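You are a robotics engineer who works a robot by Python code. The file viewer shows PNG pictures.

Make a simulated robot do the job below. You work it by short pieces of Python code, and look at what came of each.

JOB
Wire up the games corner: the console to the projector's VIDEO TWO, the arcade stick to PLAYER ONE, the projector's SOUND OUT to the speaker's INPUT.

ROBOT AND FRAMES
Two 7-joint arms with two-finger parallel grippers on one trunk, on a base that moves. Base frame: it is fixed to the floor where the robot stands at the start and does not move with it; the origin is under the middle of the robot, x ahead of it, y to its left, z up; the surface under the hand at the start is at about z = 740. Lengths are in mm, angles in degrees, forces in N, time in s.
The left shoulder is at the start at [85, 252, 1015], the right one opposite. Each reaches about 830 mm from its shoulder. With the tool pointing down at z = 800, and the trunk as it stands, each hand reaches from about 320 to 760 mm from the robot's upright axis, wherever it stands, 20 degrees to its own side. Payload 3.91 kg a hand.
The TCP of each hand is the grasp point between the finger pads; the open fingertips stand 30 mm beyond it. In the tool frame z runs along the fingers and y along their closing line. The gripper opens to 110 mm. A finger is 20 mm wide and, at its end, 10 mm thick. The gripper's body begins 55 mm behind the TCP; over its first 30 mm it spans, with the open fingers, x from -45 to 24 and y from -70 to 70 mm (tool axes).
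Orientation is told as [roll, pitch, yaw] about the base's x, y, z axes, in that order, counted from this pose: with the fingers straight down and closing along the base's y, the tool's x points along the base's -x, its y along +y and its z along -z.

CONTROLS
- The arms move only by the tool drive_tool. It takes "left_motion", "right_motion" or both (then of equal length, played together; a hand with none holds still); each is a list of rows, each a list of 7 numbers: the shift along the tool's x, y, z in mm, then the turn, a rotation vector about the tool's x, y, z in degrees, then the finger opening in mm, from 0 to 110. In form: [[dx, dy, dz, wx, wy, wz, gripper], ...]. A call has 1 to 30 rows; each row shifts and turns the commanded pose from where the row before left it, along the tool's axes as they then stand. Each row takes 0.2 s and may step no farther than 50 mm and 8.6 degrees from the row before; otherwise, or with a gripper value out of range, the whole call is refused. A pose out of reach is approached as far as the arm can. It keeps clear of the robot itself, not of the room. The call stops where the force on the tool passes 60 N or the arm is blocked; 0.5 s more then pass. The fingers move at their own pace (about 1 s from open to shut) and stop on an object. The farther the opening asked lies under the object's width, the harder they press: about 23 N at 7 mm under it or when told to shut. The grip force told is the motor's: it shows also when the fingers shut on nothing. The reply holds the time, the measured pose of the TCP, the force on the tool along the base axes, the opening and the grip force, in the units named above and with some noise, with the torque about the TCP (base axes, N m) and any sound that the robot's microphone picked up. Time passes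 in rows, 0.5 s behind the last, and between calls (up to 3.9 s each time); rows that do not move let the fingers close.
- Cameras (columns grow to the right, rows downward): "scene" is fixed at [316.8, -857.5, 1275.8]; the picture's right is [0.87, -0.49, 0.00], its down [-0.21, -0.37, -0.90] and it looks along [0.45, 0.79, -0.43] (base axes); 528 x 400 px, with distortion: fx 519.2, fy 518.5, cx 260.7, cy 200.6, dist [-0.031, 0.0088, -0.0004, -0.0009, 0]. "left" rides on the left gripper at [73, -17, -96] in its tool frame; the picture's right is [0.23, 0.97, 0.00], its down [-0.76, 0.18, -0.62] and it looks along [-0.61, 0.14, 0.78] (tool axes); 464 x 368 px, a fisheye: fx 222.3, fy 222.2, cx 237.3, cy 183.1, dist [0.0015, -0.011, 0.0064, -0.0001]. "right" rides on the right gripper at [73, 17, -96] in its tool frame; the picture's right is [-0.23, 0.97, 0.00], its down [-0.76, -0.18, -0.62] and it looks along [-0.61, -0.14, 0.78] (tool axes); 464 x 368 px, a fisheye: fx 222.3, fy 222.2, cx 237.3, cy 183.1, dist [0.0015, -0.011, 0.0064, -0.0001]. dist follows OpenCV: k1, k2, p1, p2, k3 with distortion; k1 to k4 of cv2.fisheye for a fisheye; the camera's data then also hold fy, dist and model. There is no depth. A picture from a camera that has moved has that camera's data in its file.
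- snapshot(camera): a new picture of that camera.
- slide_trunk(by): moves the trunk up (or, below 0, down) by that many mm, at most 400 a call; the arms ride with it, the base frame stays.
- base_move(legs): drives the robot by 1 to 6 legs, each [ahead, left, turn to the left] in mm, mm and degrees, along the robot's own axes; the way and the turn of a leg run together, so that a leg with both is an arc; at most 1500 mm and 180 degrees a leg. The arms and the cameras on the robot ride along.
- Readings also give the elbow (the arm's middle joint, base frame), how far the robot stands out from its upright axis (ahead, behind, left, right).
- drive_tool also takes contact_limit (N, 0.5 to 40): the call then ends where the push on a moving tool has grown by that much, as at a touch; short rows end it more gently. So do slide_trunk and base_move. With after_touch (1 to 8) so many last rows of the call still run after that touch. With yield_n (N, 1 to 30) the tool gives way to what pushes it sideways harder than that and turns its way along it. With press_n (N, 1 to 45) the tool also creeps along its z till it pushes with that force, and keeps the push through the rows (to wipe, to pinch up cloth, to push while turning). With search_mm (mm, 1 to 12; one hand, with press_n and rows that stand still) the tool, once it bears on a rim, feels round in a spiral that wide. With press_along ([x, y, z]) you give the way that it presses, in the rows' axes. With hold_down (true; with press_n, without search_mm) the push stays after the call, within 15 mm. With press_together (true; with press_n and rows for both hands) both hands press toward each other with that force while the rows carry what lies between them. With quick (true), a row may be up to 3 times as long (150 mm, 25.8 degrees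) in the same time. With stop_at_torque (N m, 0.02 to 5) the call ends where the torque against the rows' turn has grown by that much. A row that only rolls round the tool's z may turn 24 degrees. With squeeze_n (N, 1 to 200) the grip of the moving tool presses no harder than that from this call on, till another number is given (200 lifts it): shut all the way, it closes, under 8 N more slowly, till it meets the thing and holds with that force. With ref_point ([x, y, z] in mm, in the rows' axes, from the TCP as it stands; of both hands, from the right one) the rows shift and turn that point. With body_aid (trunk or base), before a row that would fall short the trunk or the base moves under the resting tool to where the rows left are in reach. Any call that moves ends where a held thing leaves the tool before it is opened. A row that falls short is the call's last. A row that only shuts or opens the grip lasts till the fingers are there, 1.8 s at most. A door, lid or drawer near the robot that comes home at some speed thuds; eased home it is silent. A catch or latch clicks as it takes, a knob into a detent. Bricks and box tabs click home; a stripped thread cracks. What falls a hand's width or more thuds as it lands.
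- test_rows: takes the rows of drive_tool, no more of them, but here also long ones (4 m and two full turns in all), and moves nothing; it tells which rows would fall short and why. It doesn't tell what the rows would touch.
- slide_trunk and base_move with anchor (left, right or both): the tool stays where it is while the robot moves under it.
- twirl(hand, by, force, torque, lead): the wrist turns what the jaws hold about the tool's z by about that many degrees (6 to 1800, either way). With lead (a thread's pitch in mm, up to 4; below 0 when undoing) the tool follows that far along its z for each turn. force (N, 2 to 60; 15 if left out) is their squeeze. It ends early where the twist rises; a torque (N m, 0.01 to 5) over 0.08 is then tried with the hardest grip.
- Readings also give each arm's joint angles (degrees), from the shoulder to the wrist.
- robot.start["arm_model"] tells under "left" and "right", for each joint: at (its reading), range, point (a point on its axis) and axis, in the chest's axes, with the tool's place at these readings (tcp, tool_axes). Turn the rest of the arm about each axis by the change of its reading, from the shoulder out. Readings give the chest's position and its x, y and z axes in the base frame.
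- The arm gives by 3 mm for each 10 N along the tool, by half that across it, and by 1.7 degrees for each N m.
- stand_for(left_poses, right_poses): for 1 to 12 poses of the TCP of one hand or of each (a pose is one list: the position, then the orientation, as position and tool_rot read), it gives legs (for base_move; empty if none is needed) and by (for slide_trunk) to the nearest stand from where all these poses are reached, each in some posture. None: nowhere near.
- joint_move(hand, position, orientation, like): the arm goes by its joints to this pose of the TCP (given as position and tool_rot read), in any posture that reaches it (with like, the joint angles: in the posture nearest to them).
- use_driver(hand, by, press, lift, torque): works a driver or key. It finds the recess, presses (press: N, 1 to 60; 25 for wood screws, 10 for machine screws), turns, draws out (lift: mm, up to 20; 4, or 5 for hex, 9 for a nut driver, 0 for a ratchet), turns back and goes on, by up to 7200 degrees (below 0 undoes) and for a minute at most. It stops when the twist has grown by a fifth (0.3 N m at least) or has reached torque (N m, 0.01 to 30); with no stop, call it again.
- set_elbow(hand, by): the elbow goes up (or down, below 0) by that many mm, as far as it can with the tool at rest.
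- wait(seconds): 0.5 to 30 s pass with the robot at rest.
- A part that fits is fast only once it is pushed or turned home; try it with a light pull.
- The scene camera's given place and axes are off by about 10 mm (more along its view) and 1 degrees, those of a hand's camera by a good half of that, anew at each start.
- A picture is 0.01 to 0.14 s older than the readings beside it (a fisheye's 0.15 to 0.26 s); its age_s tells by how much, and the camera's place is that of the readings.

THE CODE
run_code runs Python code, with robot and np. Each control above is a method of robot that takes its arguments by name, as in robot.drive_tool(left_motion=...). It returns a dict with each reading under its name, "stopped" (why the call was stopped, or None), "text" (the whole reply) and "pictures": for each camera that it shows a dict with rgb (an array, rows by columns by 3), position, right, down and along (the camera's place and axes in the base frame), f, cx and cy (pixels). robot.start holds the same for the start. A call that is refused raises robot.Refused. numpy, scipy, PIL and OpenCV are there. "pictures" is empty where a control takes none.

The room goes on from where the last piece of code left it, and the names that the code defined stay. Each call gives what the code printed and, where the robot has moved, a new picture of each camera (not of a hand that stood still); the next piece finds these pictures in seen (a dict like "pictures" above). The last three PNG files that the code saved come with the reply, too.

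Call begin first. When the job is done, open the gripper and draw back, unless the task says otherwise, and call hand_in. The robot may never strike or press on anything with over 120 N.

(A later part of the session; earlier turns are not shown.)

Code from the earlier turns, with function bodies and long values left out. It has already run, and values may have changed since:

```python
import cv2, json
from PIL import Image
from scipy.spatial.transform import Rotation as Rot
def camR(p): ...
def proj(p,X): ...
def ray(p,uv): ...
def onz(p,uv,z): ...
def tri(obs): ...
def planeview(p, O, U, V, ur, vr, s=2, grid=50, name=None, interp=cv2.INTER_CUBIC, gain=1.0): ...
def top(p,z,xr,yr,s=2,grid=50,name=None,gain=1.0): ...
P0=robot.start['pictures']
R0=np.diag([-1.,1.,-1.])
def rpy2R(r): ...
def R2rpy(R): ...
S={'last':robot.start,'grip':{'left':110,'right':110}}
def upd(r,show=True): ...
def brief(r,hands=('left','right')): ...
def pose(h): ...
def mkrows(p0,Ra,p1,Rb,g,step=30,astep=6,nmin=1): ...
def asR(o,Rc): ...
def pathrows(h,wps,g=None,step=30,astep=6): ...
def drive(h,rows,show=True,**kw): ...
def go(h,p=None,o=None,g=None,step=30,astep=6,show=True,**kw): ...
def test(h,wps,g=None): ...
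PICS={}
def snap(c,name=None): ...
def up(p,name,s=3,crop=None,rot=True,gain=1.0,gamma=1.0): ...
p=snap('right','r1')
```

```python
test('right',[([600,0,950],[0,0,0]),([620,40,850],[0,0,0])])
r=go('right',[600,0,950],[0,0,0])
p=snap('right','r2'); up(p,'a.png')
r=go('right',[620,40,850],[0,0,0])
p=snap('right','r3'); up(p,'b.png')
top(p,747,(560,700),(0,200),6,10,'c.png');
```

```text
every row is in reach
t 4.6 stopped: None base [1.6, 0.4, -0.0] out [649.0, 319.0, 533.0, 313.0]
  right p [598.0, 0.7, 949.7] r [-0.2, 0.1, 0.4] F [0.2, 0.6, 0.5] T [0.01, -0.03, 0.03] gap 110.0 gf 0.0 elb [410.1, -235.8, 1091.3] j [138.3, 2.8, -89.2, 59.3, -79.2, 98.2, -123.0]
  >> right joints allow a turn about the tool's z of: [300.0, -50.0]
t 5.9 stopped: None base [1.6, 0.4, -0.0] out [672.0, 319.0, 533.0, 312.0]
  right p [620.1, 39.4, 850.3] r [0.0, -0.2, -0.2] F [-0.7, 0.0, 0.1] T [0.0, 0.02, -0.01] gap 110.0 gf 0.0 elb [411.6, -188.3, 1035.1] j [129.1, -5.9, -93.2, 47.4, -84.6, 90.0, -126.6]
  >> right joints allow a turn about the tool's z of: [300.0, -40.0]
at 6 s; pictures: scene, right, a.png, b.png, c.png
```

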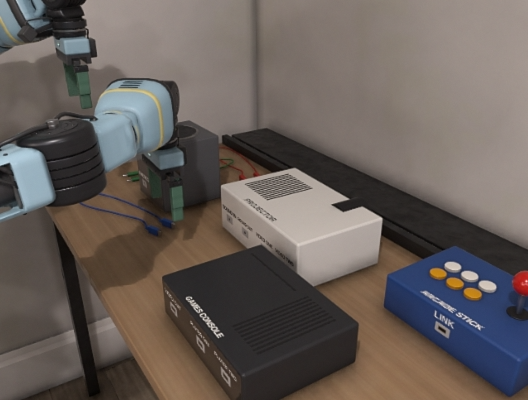

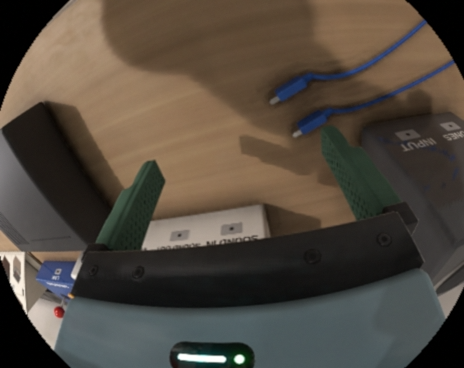

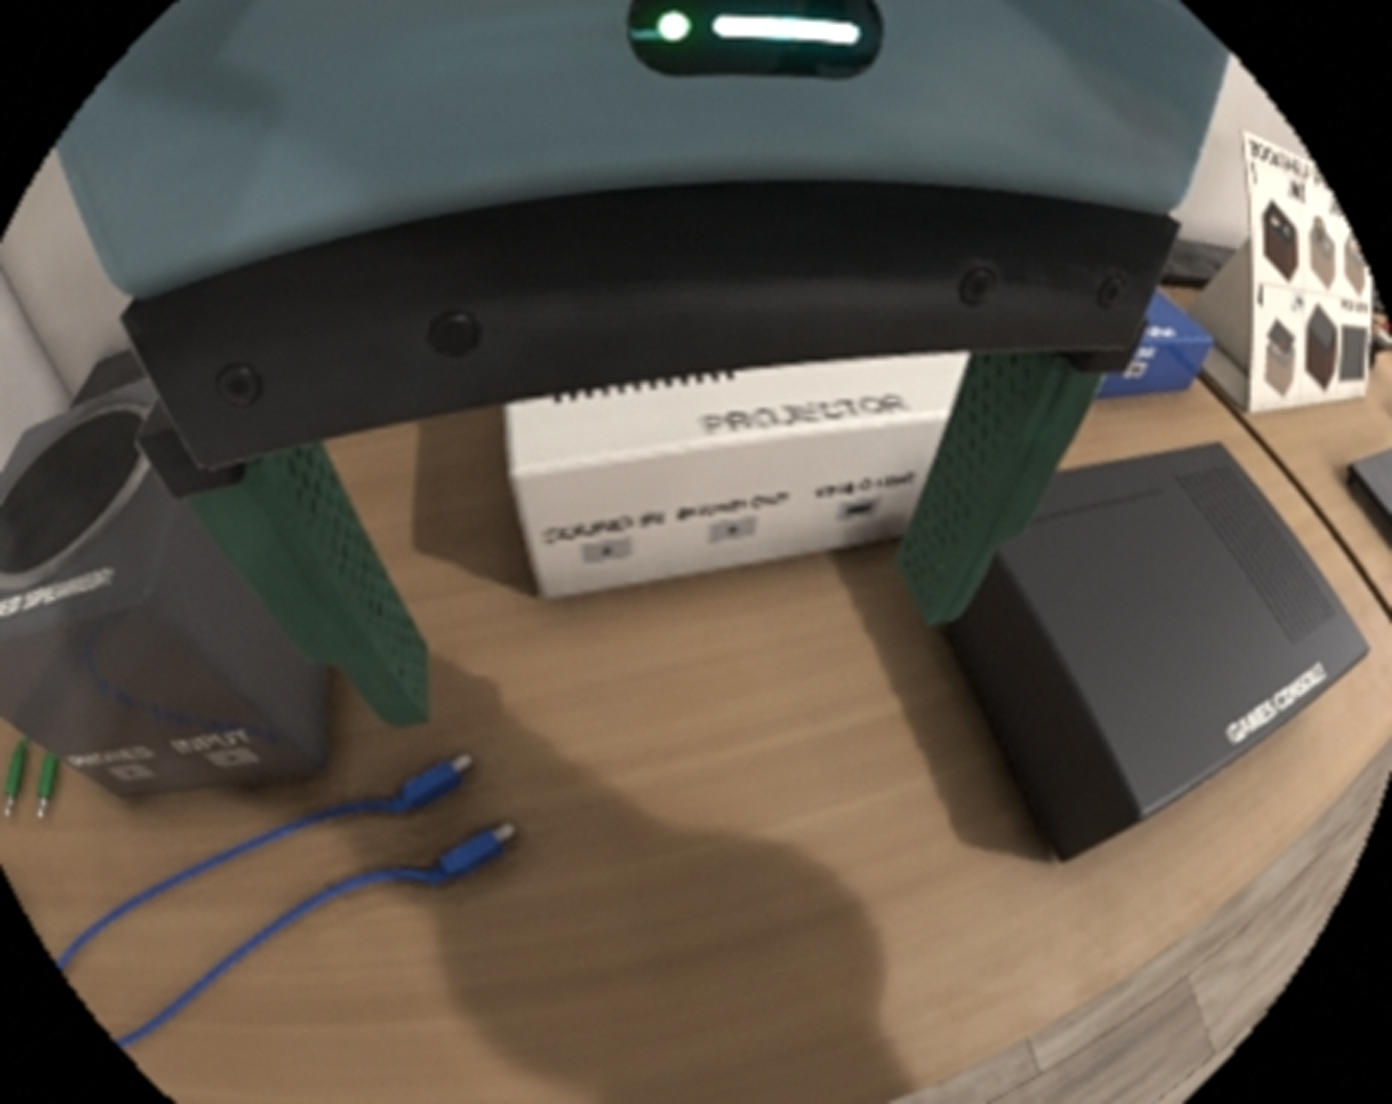

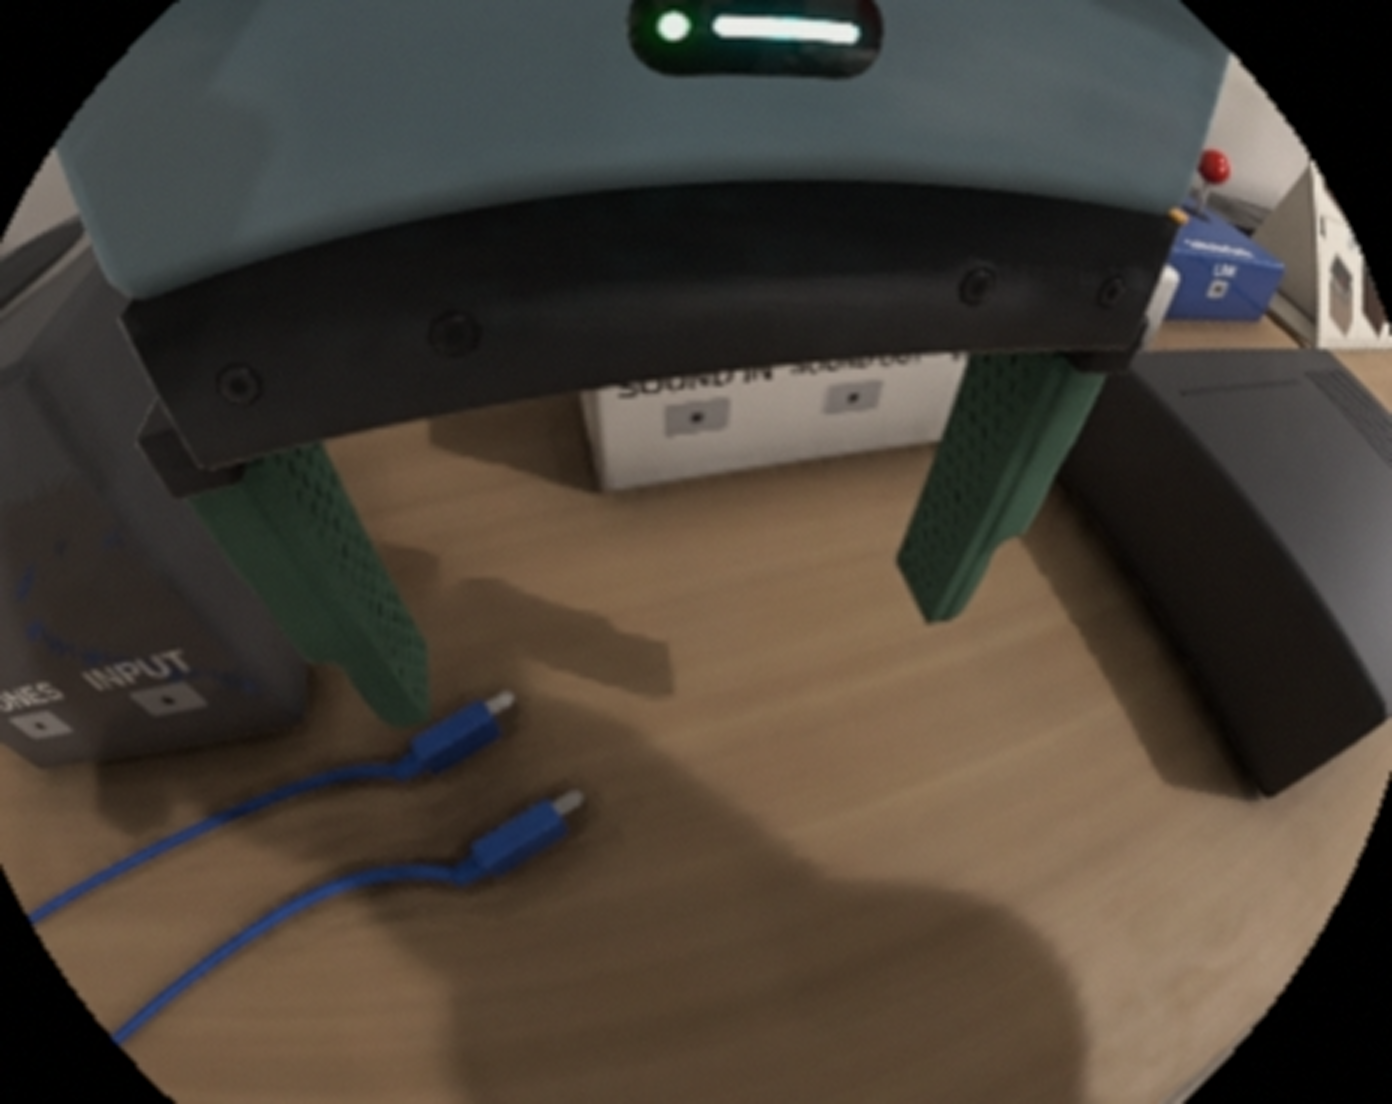

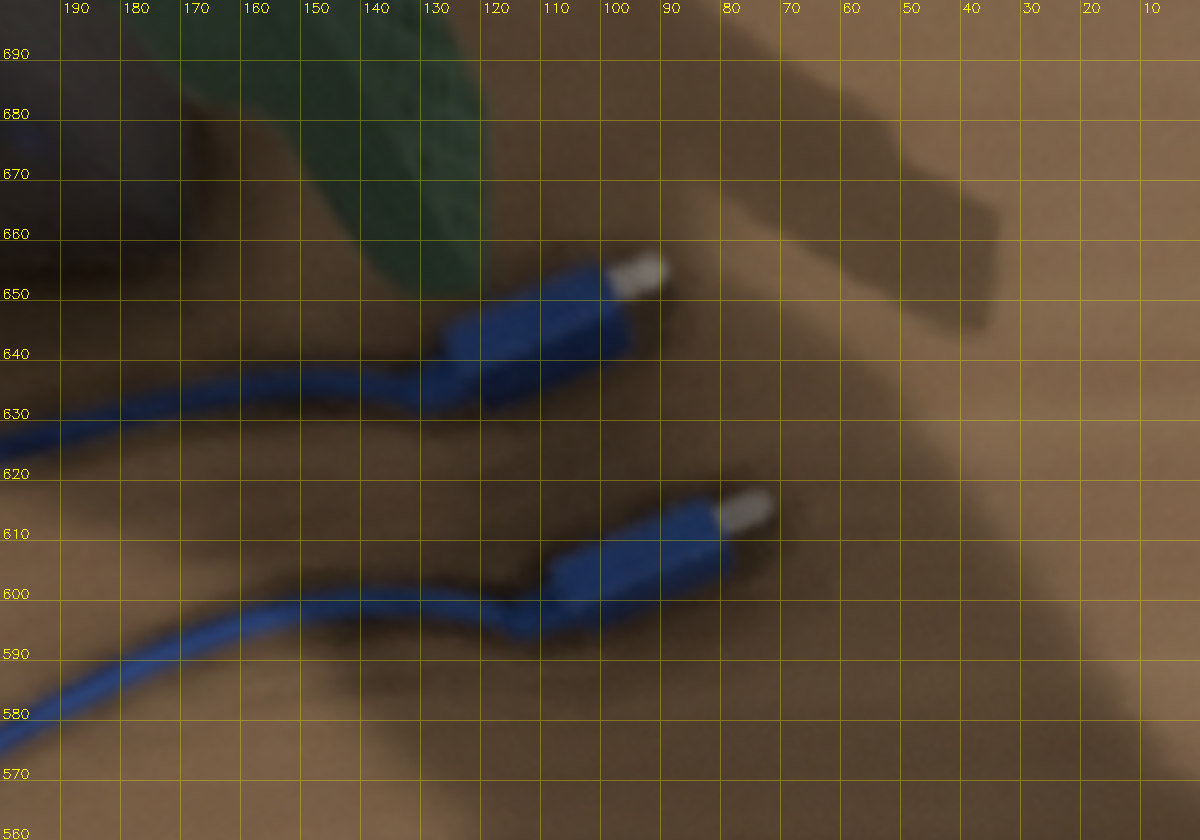

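```python
def shot(h,name,n=1):
    ims=[];ps=[];rs=[]
    for i in range(n):
        r=robot.snapshot(camera=h); p=r['pictures'][h]; ims.append(p['rgb'].astype(float)); ps.append(p); rs.append(r)
    p=dict(ps[-1]); p['rgb']=np.round(np.mean(ims,0)).astype(np.uint8)
    if h!='scene':
        for k in('position','right','down','along'): p[k]=np.mean([q[k] for q in ps],0)
    p['hand']=h; PICS[name]=p; S['snapr']=rs
    return p
r=go('right',[640,70,815],[0,0,25])
p=shot('right','r4',3); up(p,'a.png')
print(S['snapr'][0].keys()); print(S['snapr'][0]['text'])
for q in S['snapr']: print(q['pictures']['right']['position'],q['pictures']['right']['along'])
r=go('right',[650,60,815],[0,-30,25])
p=shot('right','r5',3); up(p,'b.png')
```

```text
t 6.9 stopped: None base [1.6, 0.4, -0.0] out [685.0, 319.0, 533.0, 318.0]
  right p [633.3, 59.0, 828.5] r [0.2, 0.1, 15.8] F [-0.8, 0.3, -0.1] T [-0.03, 0.01, 0.01] gap 110.0 gf 0.0 elb [403.3, -147.0, 1022.9] j [126.5, -13.4, -93.6, 33.7, -85.6, 89.0, -148.8]
  >> right hand out of reach, approached as far as the arm can: row 4 (row 4: the arm would meet the robot's body; short by 9.0 mm and 4.0 degrees)
  >> right joints allow a turn about the tool's z of: [0.0, -20.0]
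dict_keys(['stopped', 'text', 'taken', 'pictures'])
taken
[558.5  54.7 924.6] [ 0.62  0.03 -0.78]
[558.5  54.7 924.6] [ 0.62  0.03 -0.78]
[558.5  54.7 924.6] [ 0.62  0.03 -0.78]
t 8.5 stopped: None base [1.6, 0.4, -0.0] out [698.0, 319.0, 533.0, 319.0]
  right p [649.3, 59.1, 815.5] r [-0.3, -30.1, 25.2] F [0.0, -0.4, -0.6] T [0.01, 0.0, 0.01] gap 110.0 gf 0.1 elb [419.4, -247.6, 1023.8] j [128.0, 4.5, -101.0, 72.7, -107.1, 59.9, -129.6]
  >> right joints allow a turn about the tool's z of: [330.0, -40.0]
at 8 s; pictures: scene, right, a.png, b.png
```

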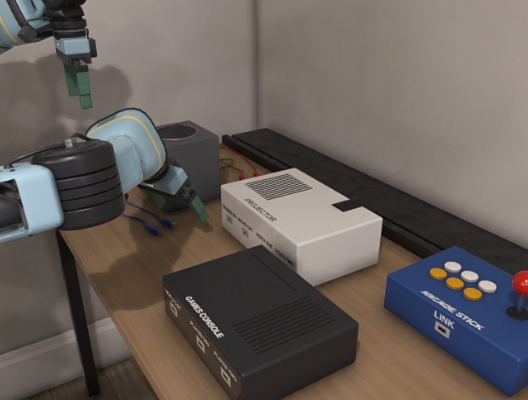

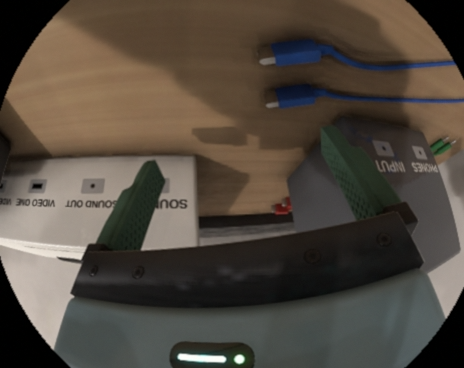

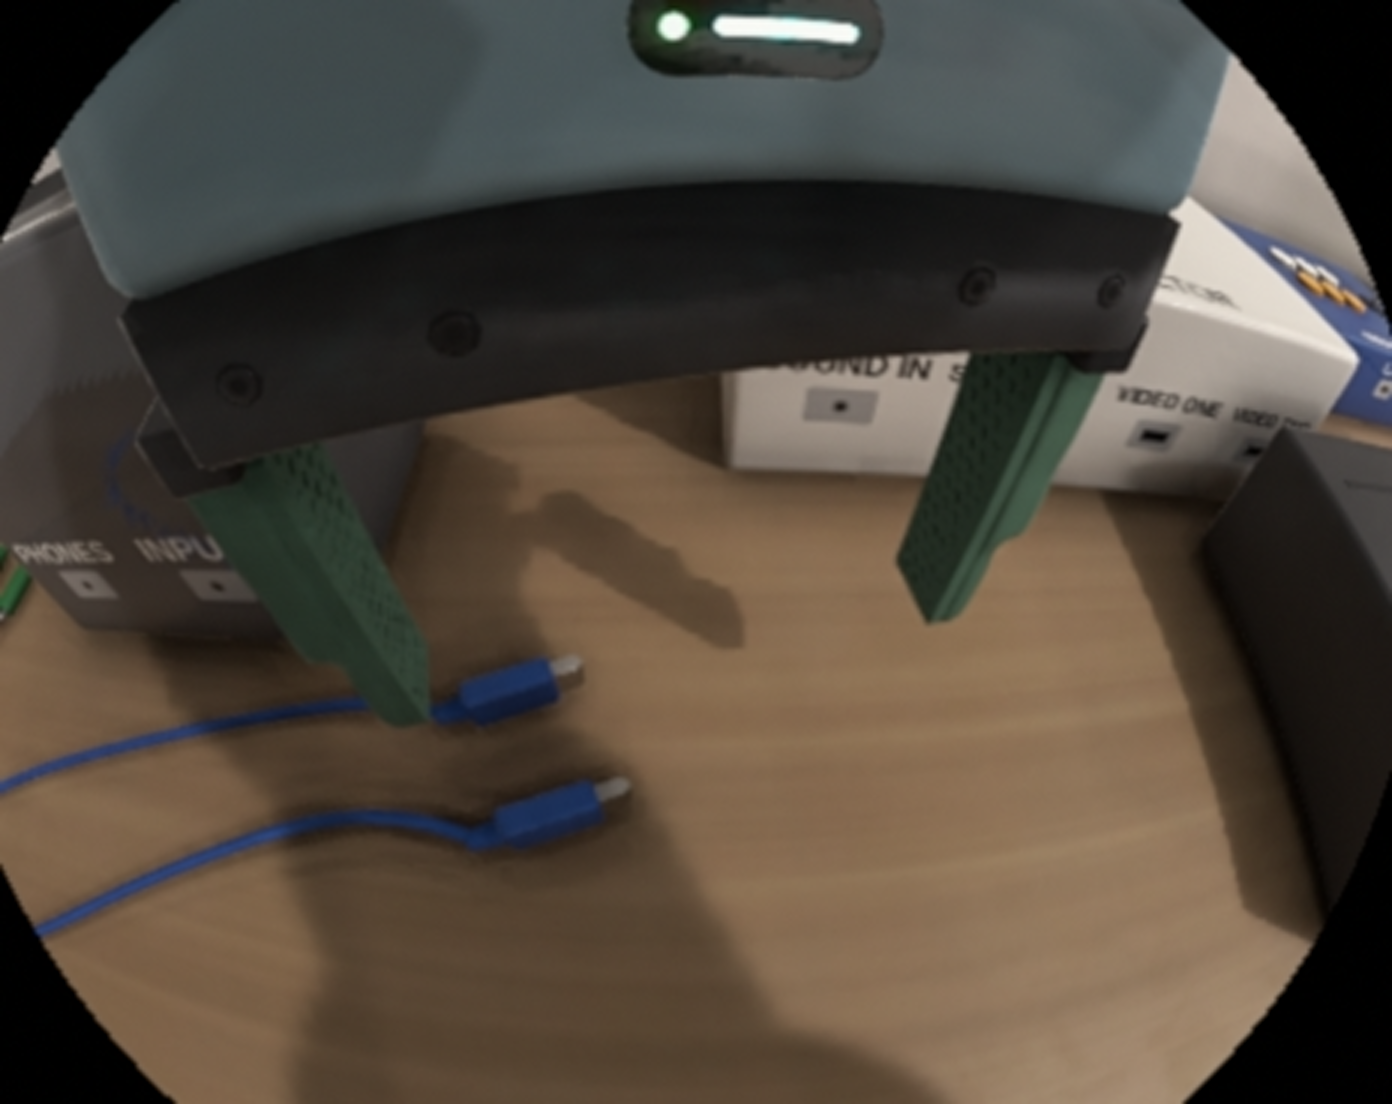

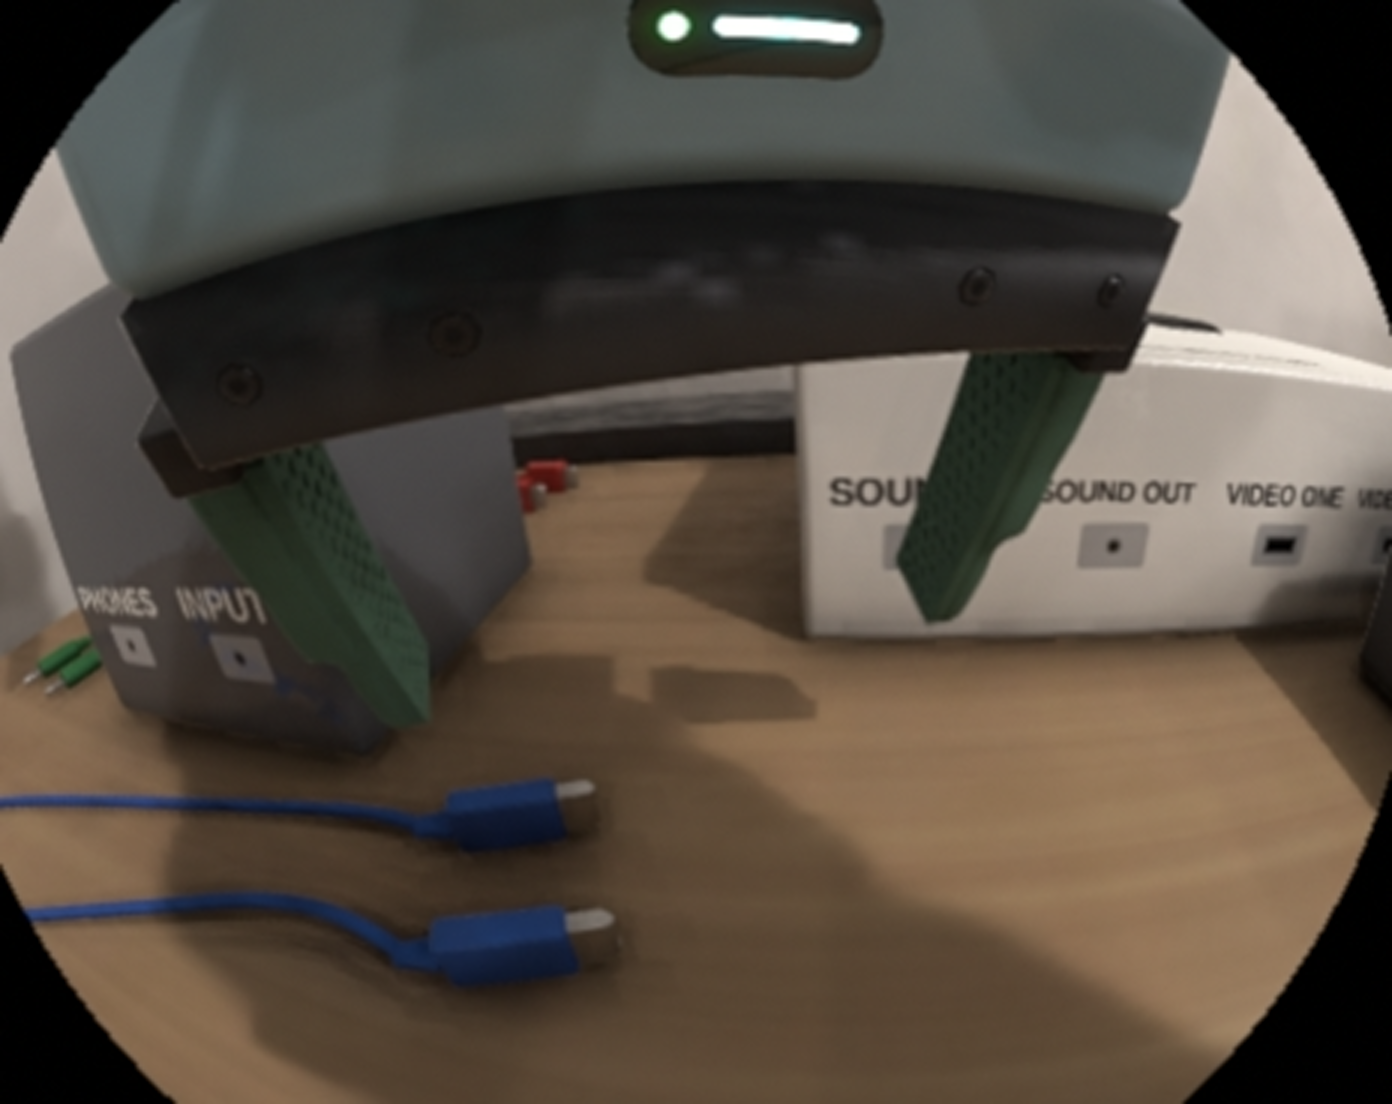

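```python
views=[([660,-30,820],[0,-30,0]),([670,-60,805],[0,-40,-10]),([650,-40,850],[20,-25,10]),([650,-20,850],[-20,-25,-15]),([640,-50,840],[0,-15,-35]),([640,-40,860],[0,-35,35]),([590,60,840],[0,-35,30]),([600,-60,900],[0,-45,-20])]
test('right',views)
ims=[]
for i,(p_,o_) in enumerate(views):
    r=go('right',p_,o_,show=False)
    r=robot.wait(seconds=0.5); upd(r,False); brief(r,('right',))
    p=shot('right',f'rc{i}',2); p['tcp']=pose('right')
    ims.append(p['rgb'][::-1,::-1])
Image.fromarray(np.vstack([np.hstack(ims[:4]),np.hstack(ims[4:])])).save('a.png')
```

```text
every row is in reach
t 10.5 stopped: None base [1.6, 0.4, -0.0] out [684.0, 319.0, 533.0, 365.0]
  right p [660.8, -28.9, 820.7] r [0.0, -30.2, -0.2] F [0.1, 0.6, -0.2] T [0.04, 0.03, 0.01] gap 110.0 gf 0.1 elb [416.6, -295.0, 1038.1] j [130.2, 12.3, -103.1, 79.7, -112.2, 68.8, -105.3]
t 11.9 stopped: None base [1.6, 0.4, -0.0] out [706.0, 319.0, 533.0, 378.0]
  right p [668.6, -60.0, 804.2] r [0.4, -39.5, -10.0] F [1.3, 0.5, 0.5] T [-0.01, 0.02, 0.03] gap 110.0 gf 0.1 elb [412.1, -303.1, 1031.2] j [129.3, 14.2, -107.4, 84.3, -125.3, 70.4, -88.4]
t 14.2 stopped: None base [1.6, 0.4, -0.0] out [688.0, 319.0, 533.0, 431.0]
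  right p [651.4, -40.2, 849.1] r [19.8, -25.3, 9.7] F [-1.4, -0.3, 0.2] T [-0.01, 0.01, -0.02] gap 110.0 gf 0.1 elb [397.3, -363.0, 1024.4] j [127.3, 24.5, -94.1, 83.1, -93.0, 55.9, -134.0]
t 17.1 stopped: None base [1.6, 0.4, -0.0] out [691.0, 319.0, 533.0, 314.0]
  right p [649.8, -19.5, 850.4] r [-20.3, -24.7, -14.9] F [0.4, 0.1, 0.7] T [0.01, 0.01, 0.02] gap 110.0 gf 0.1 elb [407.6, -176.2, 1058.5] j [135.1, -7.9, -110.2, 53.5, -97.5, 92.8, -101.0]
t 19.2 stopped: None base [1.6, 0.4, -0.0] out [690.0, 319.0, 533.0, 343.0]
  right p [639.3, -51.9, 839.5] r [0.0, -15.3, -34.9] F [0.5, -0.1, -0.2] T [-0.02, 0.02, -0.02] gap 110.0 gf 0.0 elb [414.7, -269.0, 1054.2] j [133.7, 8.1, -102.5, 68.9, -93.2, 84.0, -84.1]
t 22.7 stopped: None base [1.6, 0.4, -0.0] out [698.0, 320.0, 532.0, 437.0]
  right p [640.1, -38.9, 860.0] r [0.3, -35.2, 34.8] F [0.3, -0.1, -0.2] T [-0.01, 0.02, -0.02] gap 110.0 gf 0.2 elb [392.6, -367.1, 1055.5] j [134.7, 25.1, -101.8, 92.0, -103.1, 52.6, -140.8]
t 24.4 stopped: None base [1.6, 0.4, -0.0] out [643.0, 319.0, 532.0, 350.0]
  right p [589.2, 58.6, 839.7] r [0.2, -34.9, 30.4] F [-0.7, 0.0, 0.4] T [-0.01, 0.0, -0.01] gap 110.0 gf 0.0 elb [413.8, -291.2, 1055.7] j [134.1, 11.0, -103.3, 93.1, -112.7, 58.0, -118.1]
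t 27.1 stopped: None base [1.6, 0.4, -0.0] out [648.0, 319.0, 533.0, 367.0]
  right p [598.4, -59.1, 901.3] r [-0.2, -45.0, -20.4] F [-0.2, 0.6, 0.9] T [0.01, 0.02, 0.0] gap 110.0 gf 0.0 elb [404.1, -304.7, 1093.6] j [141.1, 14.3, -104.4, 100.2, -119.8, 90.1, -72.2]
at 27 s; pictures: scene, right, a.png
```

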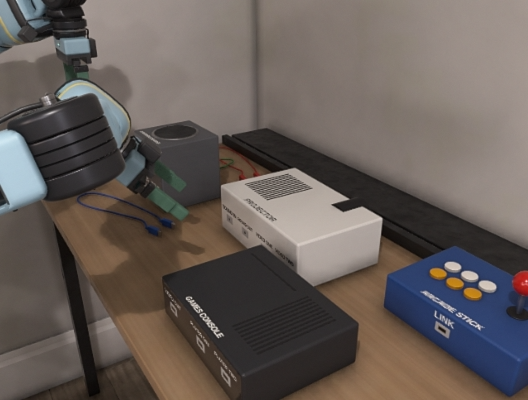

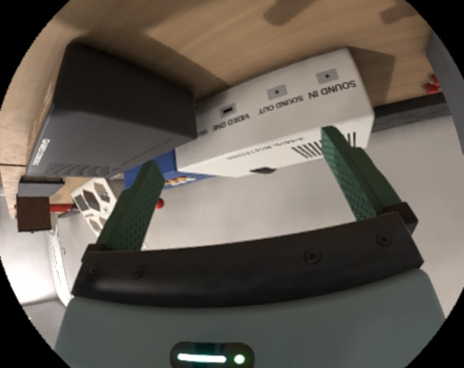

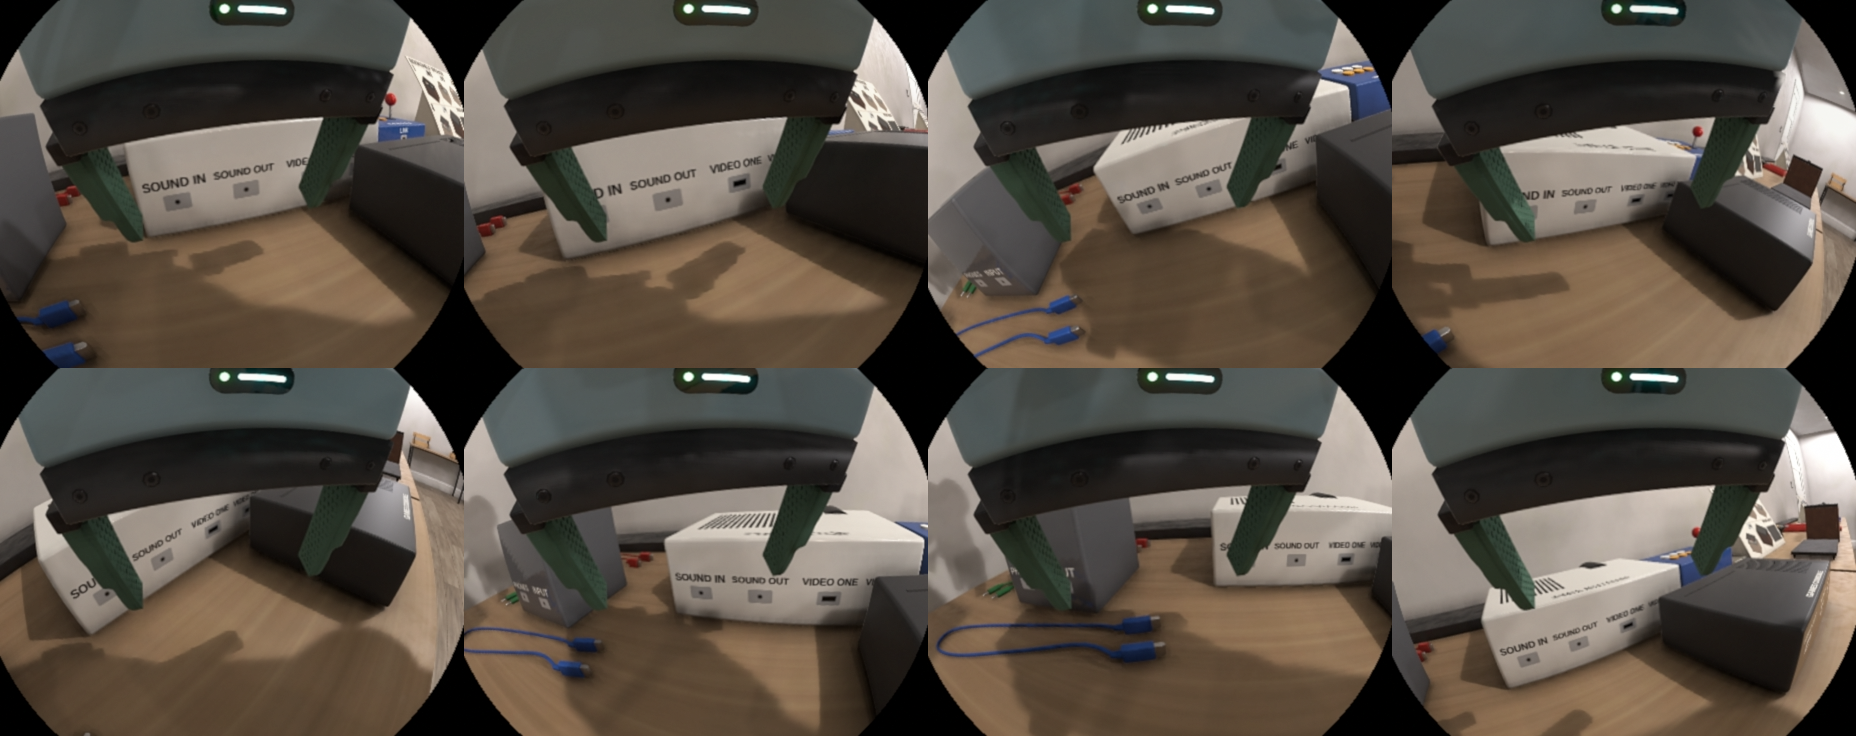

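```python
for i in range(5):
    r=robot.wait(seconds=0.5); S['last']=r; p=snap('right')
    tp,R=pose('right')
    print(r['right_position'],r['right_tool_rot'],p['position'],np.round(p['along'],4).tolist(),R.T@(p['position']-tp), r['right_joint angles'])
def unrot(c,r,s=1): return np.array([463-((c+.5)/s-.5),367-((r+.5)/s-.5)])
ob=[(PICS['rc0'],unrot(246,189)),(PICS['rc1'],unrot(667-464,200)),(PICS['rc2'],unrot(1209-928,189)),(PICS['rc3'],unrot(1585-1392,206)),(PICS['rc4'],unrot(162,559-368)),(PICS['rc5'],unrot(759-464,596-368)),(PICS['rc6'],unrot(1296-928,560-368)),(PICS['rc7'],unrot(1579-1392,644-368))]
print(tri(ob))
ob=[(PICS['rc0'],unrot(177,201)),(PICS['rc2'],unrot(1149-928,206)),(PICS['rc5'],unrot(701-464,593-368)),(PICS['rc7'],unrot(1528-1392,659-368)),(PICS['r3'],unrot(696,416,3)),(PICS['r4'],unrot(840,406,3))]
print(tri(ob))
ob=[(PICS['r3'],unrot(167,700,3)),(PICS['r4'],unrot(217,585,3)),(PICS['r5'],unrot(239,658,3)),(PICS['rc5'],unrot(544-464,604-368))]
print(tri(ob))
```

```text
[598.4, -59.0, 901.2] [-0.3, -45.0, -20.3] [492.8  -1.  916.8] [0.8711, -0.4753, -0.123] [ 73.23  17.26 -95.38] [141.1, 14.3, -104.4, 100.2, -119.8, 90.1, -72.2]
[598.4, -59.0, 901.2] [-0.3, -45.0, -20.3] [492.8  -1.  916.8] [0.8712, -0.4753, -0.1231] [ 73.23  17.26 -95.38] [141.1, 14.3, -104.4, 100.2, -119.8, 90.1, -72.2]
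[598.4, -59.1, 901.2] [-0.3, -45.0, -20.3] [492.8  -1.  916.8] [0.8711, -0.4754, -0.123] [ 73.25  17.36 -95.41] [141.1, 14.3, -104.4, 100.2, -119.8, 90.1, -72.2]
[598.4, -59.1, 901.2] [-0.3, -45.0, -20.3] [492.8  -1.  916.8] [0.8711, -0.4754, -0.123] [ 73.25  17.36 -95.41] [141.1, 14.3, -104.4, 100.2, -119.8, 90.1, -72.2]
[598.4, -59.1, 901.2] [-0.3, -45.0, -20.3] [492.8  -1.  916.8] [0.8711, -0.4754, -0.123] [ 73.25  17.36 -95.41] [141.1, 14.3, -104.4, 100.2, -119.8, 90.1, -72.2]
(array([743.94, -63.02, 777.34]), [array([ 0.5, -0. ]), array([-1.9, -0.6]), array([1. , 1.4]), array([-0.1, -2.2]), array([ 1. , -0.8]), array([ 0.3, -0. ]), array([0.3, 1.2]), array([-1.1,  0.8])])
(array([745.  ,   5.05, 776.93]), [array([-0.4, -0.7]), array([0.2, 0.9]), array([1. , 0.9]), array([-1.8, -0.3]), array([ 1.6, -0.4]), array([-0.7,  0. ])])
(array([655.49, 208.69, 778.62]), [array([-0.4, -0.3]), array([0.1, 1. ]), array([-0.2, -1.7]), array([0.4, 0.9])])
at 30 s; pictures: scene
```

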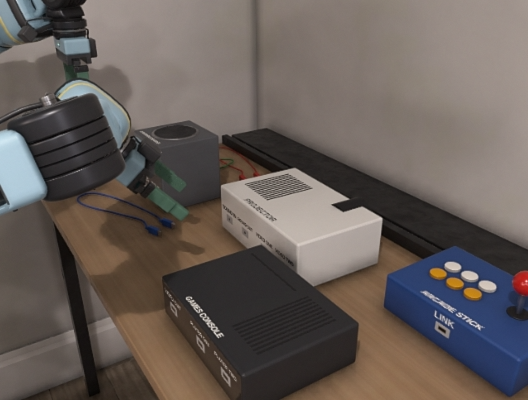

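```python
from scipy.optimize import least_squares
# nominal mounts from the start
MN={}
for h in('left','right'):
    p=P0[h]; sg=1 if h=='right' else -1
    Rm=[];tm=[]
    if h=='right':
        for k in [f'rc{i}' for i in range(8)]:
            tp,R=PICS[k]['tcp']; Rm.append(R.T@camR(PICS[k])); tm.append(R.T@(PICS[k]['position']-tp))
        MN[h]=(np.mean(tm,0),Rot.from_matrix(Rm).mean().as_matrix())
        print(np.array(tm)); print(MN[h][0],np.round(MN[h][1],4).tolist())
CAL={'left':np.zeros(6),'right':np.zeros(6)}   # in camera axes: shift, rotvec(deg)
def cal(p,c=None,h=None,dp=None):
    h=h or p.get('hand','right'); c=CAL[h] if c is None else c
    R=camR(p); q=dict(p); q['position']=p['position']+R@c[:3]
    R2=R@Rot.from_rotvec(np.radians(c[3:])).as_matrix()
    if dp is not None:
        q['position']=q['position']+dp[:3]; R2=Rot.from_rotvec(np.radians(dp[3:])).as_matrix()@R2
    q['right'],q['down'],q['along']=R2.T; return q
def gray(im): return cv2.cvtColor(im,cv2.COLOR_RGB2GRAY).astype(np.float32)
def patch(p,X,U,V,hw,hh,s):
    us=np.arange(-hw*s,hw*s+1)/s; vs=np.arange(-hh*s,hh*s+1)/s
    UU,VV=np.meshgrid(us,vs); XX=X+UU[...,None]*U+VV[...,None]*V
    uv=proj(p,XX).astype(np.float32)
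    return cv2.remap(gray(p['rgb']),uv[...,0],uv[...,1],cv2.INTER_CUBIC)
def match(pref,p,X,U,V,hw,hh,s=3,sr=5):
    T=cv2.GaussianBlur(patch(pref,X,U,V,hw,hh,s),(0,0),1.0); I=cv2.GaussianBlur(patch(p,X,U,V,hw+sr,hh+sr,s),(0,0),1.0)
    m=cv2.matchTemplate(I,T,cv2.TM_CCOEFF_NORMED); j,i=np.unravel_index(m.argmax(),m.shape)
    if not(0<i<m.shape[1]-1 and 0<j<m.shape[0]-1): return None,0
    di=0.5*(m[j,i-1]-m[j,i+1])/(m[j,i-1]-2*m[j,i]+m[j,i+1]); dj=0.5*(m[j-1,i]-m[j+1,i])/(m[j-1,i]-2*m[j,i]+m[j+1,i])
    return proj(p,X+U*((i+di)/s-sr)+V*((j+dj)/s-sr))[0], m[j,i]
ims=[planeview(PICS[k],[744.5,0,0],[0,1,0],[0,0,1],(60,-240),(850,730),3,10) for k in('rc0','rc1','rc5')]
Image.fromarray(np.vstack(ims)).save('a.png')
ims=[planeview(PICS[k],[655.5,0,0],[0,1,0],[0,0,1],(340,150),(830,730),3,10,gain=1.6) for k in('r3','r4','r5')]
Image.fromarray(np.vstack(ims)).save('b.png')
```

```text
[[ 74.84  15.31 -95.97]
 [ 72.19  16.67 -95.55]
 [ 73.8   15.84 -96.27]
 [ 71.95  15.87 -96.31]
 [ 72.39  16.05 -96.63]
 [ 73.27  15.45 -96.28]
 [ 72.19  18.71 -96.26]
 [ 73.28  17.31 -95.4 ]]
[ 72.99  16.4  -96.08] [[-0.227, -0.7617, -0.6069], [0.9739, -0.177, -0.1421], [0.0008, -0.6233, 0.782]]
at 30 s; pictures: a.png, b.png
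```

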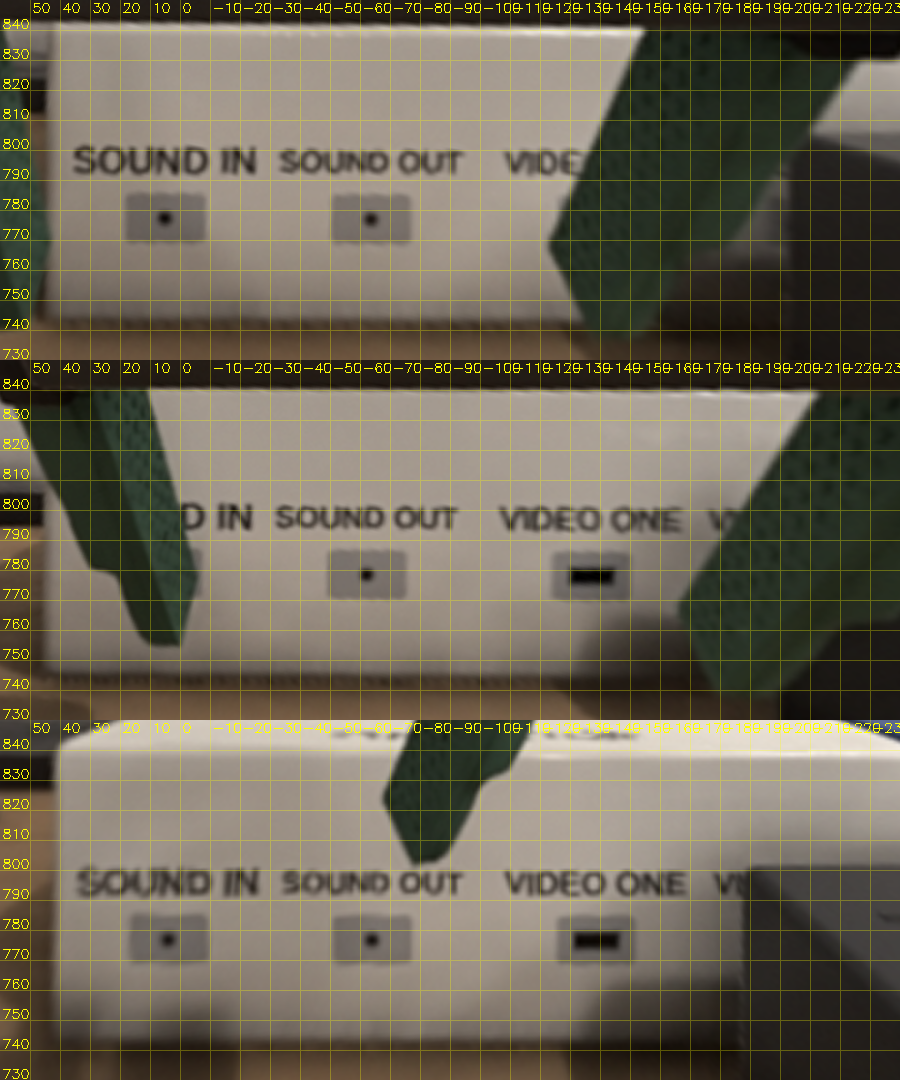

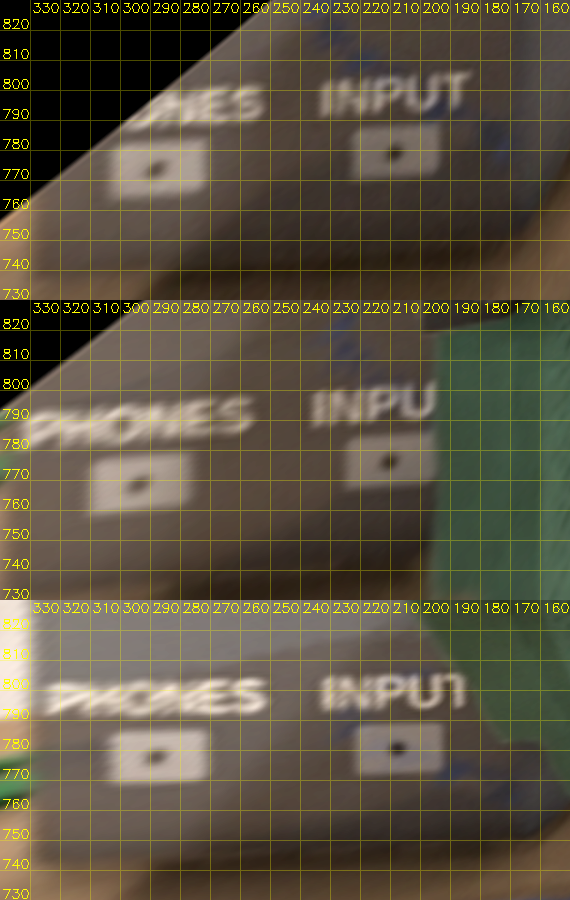

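```python
Uy=np.array([0,1.,0]);Uz=np.array([0,0,1.]);Ux=np.array([1.,0,0])
Us=np.array([-np.sin(np.radians(4)),np.cos(np.radians(4)),0])
feats={ 'SI':([744.5,4.5,777],Uy,16,10,'rc5'),'SO':([744.5,-63.5,777],Uy,16,10,'rc5'),'V1':([744.5,-138.5,776.5],Uy,16,10,'rc5'),
 'tS':([744.5,25,796],Uy,12,7,'rc0'),'tIN':([744.5,-15,796],Uy,12,7,'rc0'),'tS2':([744.5,-45,796],Uy,12,7,'rc0'),'tOUT':([744.5,-83,796],Uy,12,7,'rc0'),'tVI':([744.5,-118,796],Uy,12,7,'rc1'),'tONE':([744.5,-155,796],Uy,12,7,'rc1'),
 'IN':([655.5,207.5,780],Us,17,11,'r5'),'PH':([650,283,778],Us,17,11,'r5')}
keys=['r2','r3','r4','r5']+[f'rc{i}' for i in range(8)]
def collect(feats,keys,thr=0.88,sr=5):
    obs=[]
    for f,(X,U,hw,hh,ref) in feats.items():
        X=np.array(X,float)
        for k in keys:
            uv,sc=match(cal(PICS[ref]),cal(PICS[k]),X,U,Uz,hw,hh,sr=sr)
            if uv is not None and sc>thr and 8<uv[0]<455 and 8<uv[1]<360: obs.append((f,k,uv,sc))
    return obs
def BA(obs,feats,h,perview=False,c0=None):
    fs=sorted({o[0] for o in obs}); ks=sorted({o[1] for o in obs})
    x0=np.concatenate([CAL[h]]+[np.array(feats[f][0],float) for f in fs]+([np.zeros(6*len(ks))] if perview else []))
    def res(x,full=False):
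        cams={k:cal(PICS[k],x[:6],h,x[6+3*len(fs)+6*i:6+3*len(fs)+6*i+6] if perview else None) for i,k in enumerate(ks)}
        r=[ (proj(cams[k],x[6+3*fs.index(f):9+3*fs.index(f)])[0]-uv)/0.2 for f,k,uv,sc in obs]
        r=np.concatenate(r)
        if full: return r*0.2
        pr=[x[:3]/4,x[3:6]/0.6]
        if perview: pr.append((x[6+3*len(fs):].reshape(-1,6)/np.array([.5,.5,.5,.15,.15,.15])).ravel())
        return np.concatenate([r]+pr)
    s=least_squares(res,x0,loss='soft_l1')
    cov=np.linalg.inv(s.jac.T@s.jac)
    r=res(s.x,True).reshape(-1,2)
    print('cal',s.x[:6],'sd',np.sqrt(np.diag(cov))[:6],'rms',np.sqrt((r**2).mean()),'n',len(obs))
    for k in ks: print(k,len([1 for o in obs if o[1]==k]),r[[o[1]==k for o in obs]].mean(0), end=' | ')
    print()
    return s.x[:6],{f:s.x[6+3*i:9+3*i] for i,f in enumerate(fs)},s
obs=collect(feats,keys,sr=7)
c,pts,s=BA(obs,feats,'right'); print(pts)
c2,pts2,s2=BA(obs,feats,'right',True); print(pts2)
```

```text
cal [ 1.48 -5.25  0.07 -1.19  0.78 -0.93] sd [0.36 0.48 0.21 0.08 0.08 0.05] rms 0.7570269401011687 n 85
r2 5 [-0.34  0.49] | r3 4 [ 0.13 -0.32] | r4 6 [-1.97  0.56] | r5 8 [ 0.11 -1.14] | rc0 7 [0.2  0.54] | rc1 7 [-0.62 -0.06] | rc2 8 [0.05 0.18] | rc3 7 [ 0.02 -0.36] | rc4 7 [ 1.13 -0.08] | rc5 11 [0.27 0.84] | rc6 6 [-0.09  0.25] | rc7 9 [-0.22 -0.06] | 
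{'IN': array([653.27, 213.62, 775.29]), 'PH': array([646.53, 289.59, 773.08]), 'SI': array([747.22,  10.52, 775.62]), 'SO': array([745.95, -58.69, 777.94]), 'V1': array([ 748.51, -134.02,  778.08]), 'tIN': array([745.26, -10.4 , 795.34]), 'tONE': array([ 749.66, -152.72,  796.15]), 'tOUT': array([746.67, -78.29, 796.53]), 'tS': array([742.81,  28.57, 795.86]), 'tS2': array([745.91, -40.41, 795.89]), 'tVI': array([ 748.69, -115.33,  795.47])}
cal [ 2.23 -2.78  1.44 -0.32  0.05 -0.57] sd [0.78 1.11 0.71 0.14 0.18 0.19] rms 0.06178957919888211 n 85
r2 5 [-0.01  0.01] | r3 4 [-0.01  0.01] | r4 6 [-0.01 -0.  ] | r5 8 [-0.01 -0.01] | rc0 7 [-0.  0.] | rc1 7 [-0.01 -0.  ] | rc2 8 [0. 0.] | rc3 7 [ 0.   -0.01] | rc4 7 [0. 0.] | rc5 11 [0.   0.01] | rc6 6 [0.   0.01] | rc7 9 [-0. -0.] | 
{'IN': array([653.76, 208.6 , 776.4 ]), 'PH': array([648.35, 284.26, 773.58]), 'SI': array([742.34,   7.55, 777.33]), 'SO': array([742.66, -59.85, 777.76]), 'V1': array([ 743.55, -134.08,  777.34]), 'tIN': array([742.61, -12.5 , 795.55]), 'tONE': array([ 744.19, -152.11,  795.15]), 'tOUT': array([743.3 , -79.15, 796.02]), 'tS': array([741.86,  26.47, 795.48]), 'tS2': array([742.99, -41.87, 795.76]), 'tVI': array([ 743.87, -115.29,  794.92])}
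at 30 s; pictures: none, as the robot has not moved
```

```python
CAL['right']=c2.copy()
test('right',[([480,-250,900],[0,-35,0]),([470,-260,810],[0,-35,0])])
test('right',[([480,-250,900],[0,-35,0]),([490,-300,800],[0,-30,0])])
```

```text
every row is in reach
every row is in reach
at 30 s; pictures: scene
```

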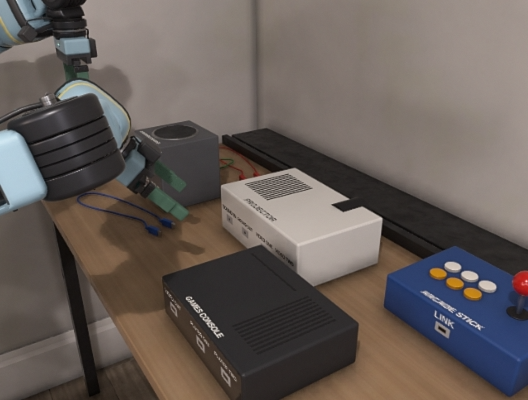

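```python
go('right',[480,-230,900],[0,-35,0],show=False)
go('right',[470,-230,810],[0,-35,0])
p=shot('right','rk0',2); up(p,'a.png',gamma=0.8)
go('right',[480,-310,805],[0,-32,0])
p=shot('right','rk1',2); up(p,'b.png',gamma=0.8)
go('right',[450,-340,820],[0,-35,30])
p=shot('right','rk2',2); 
ims=[planeview(cal(PICS[k]),[535,0,0],[0,1,0],[0,0,1],(-160,-440),(830,730),4,10,gain=1.5) for k in('rk0','rk1','rk2')]
Image.fromarray(np.vstack(ims)).save('c.png')
```

```text
t 32.5 stopped: None base [1.6, 0.4, -0.0] out [577.0, 319.0, 532.0, 592.0]
  right p [471.0, -232.5, 808.8] r [0.2, -35.0, -0.5] F [0.1, 0.6, 0.0] T [0.0, 0.0, -0.01] gap 110.0 gf 0.0 elb [282.1, -523.3, 1038.8] j [137.1, 58.3, -113.7, 139.2, -132.4, 73.4, -89.5]
  >> right joints allow a turn about the tool's z of: [310.0, -100.0]
t 33.5 stopped: None base [1.6, 0.4, -0.0] out [577.0, 319.0, 533.0, 632.0]
  right p [479.3, -311.2, 806.6] r [0.1, -31.9, 0.1] F [-0.8, -0.3, 0.0] T [-0.02, 0.01, 0.0] gap 110.0 gf 0.1 elb [209.2, -559.7, 1026.4] j [138.8, 72.6, -114.3, 134.7, -125.6, 66.0, -109.0]
  >> right joints allow a turn about the tool's z of: [280.0, -70.0]
t 35.1 stopped: None base [1.6, 0.4, -0.0] out [577.0, 319.0, 533.0, 653.0]
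  right p [450.2, -338.6, 821.8] r [-0.4, -34.9, 30.3] F [-0.2, -0.6, 1.2] T [-0.01, 0.01, 0.01] gap 110.0 gf 0.1 elb [116.3, -587.1, 1006.0] j [140.1, 89.9, -112.3, 133.9, -105.6, 51.2, -161.8]
  >> right joints allow a turn about the tool's z of: [330.0, -10.0]
at 35 s; pictures: scene, right, a.png, b.png, c.png
```

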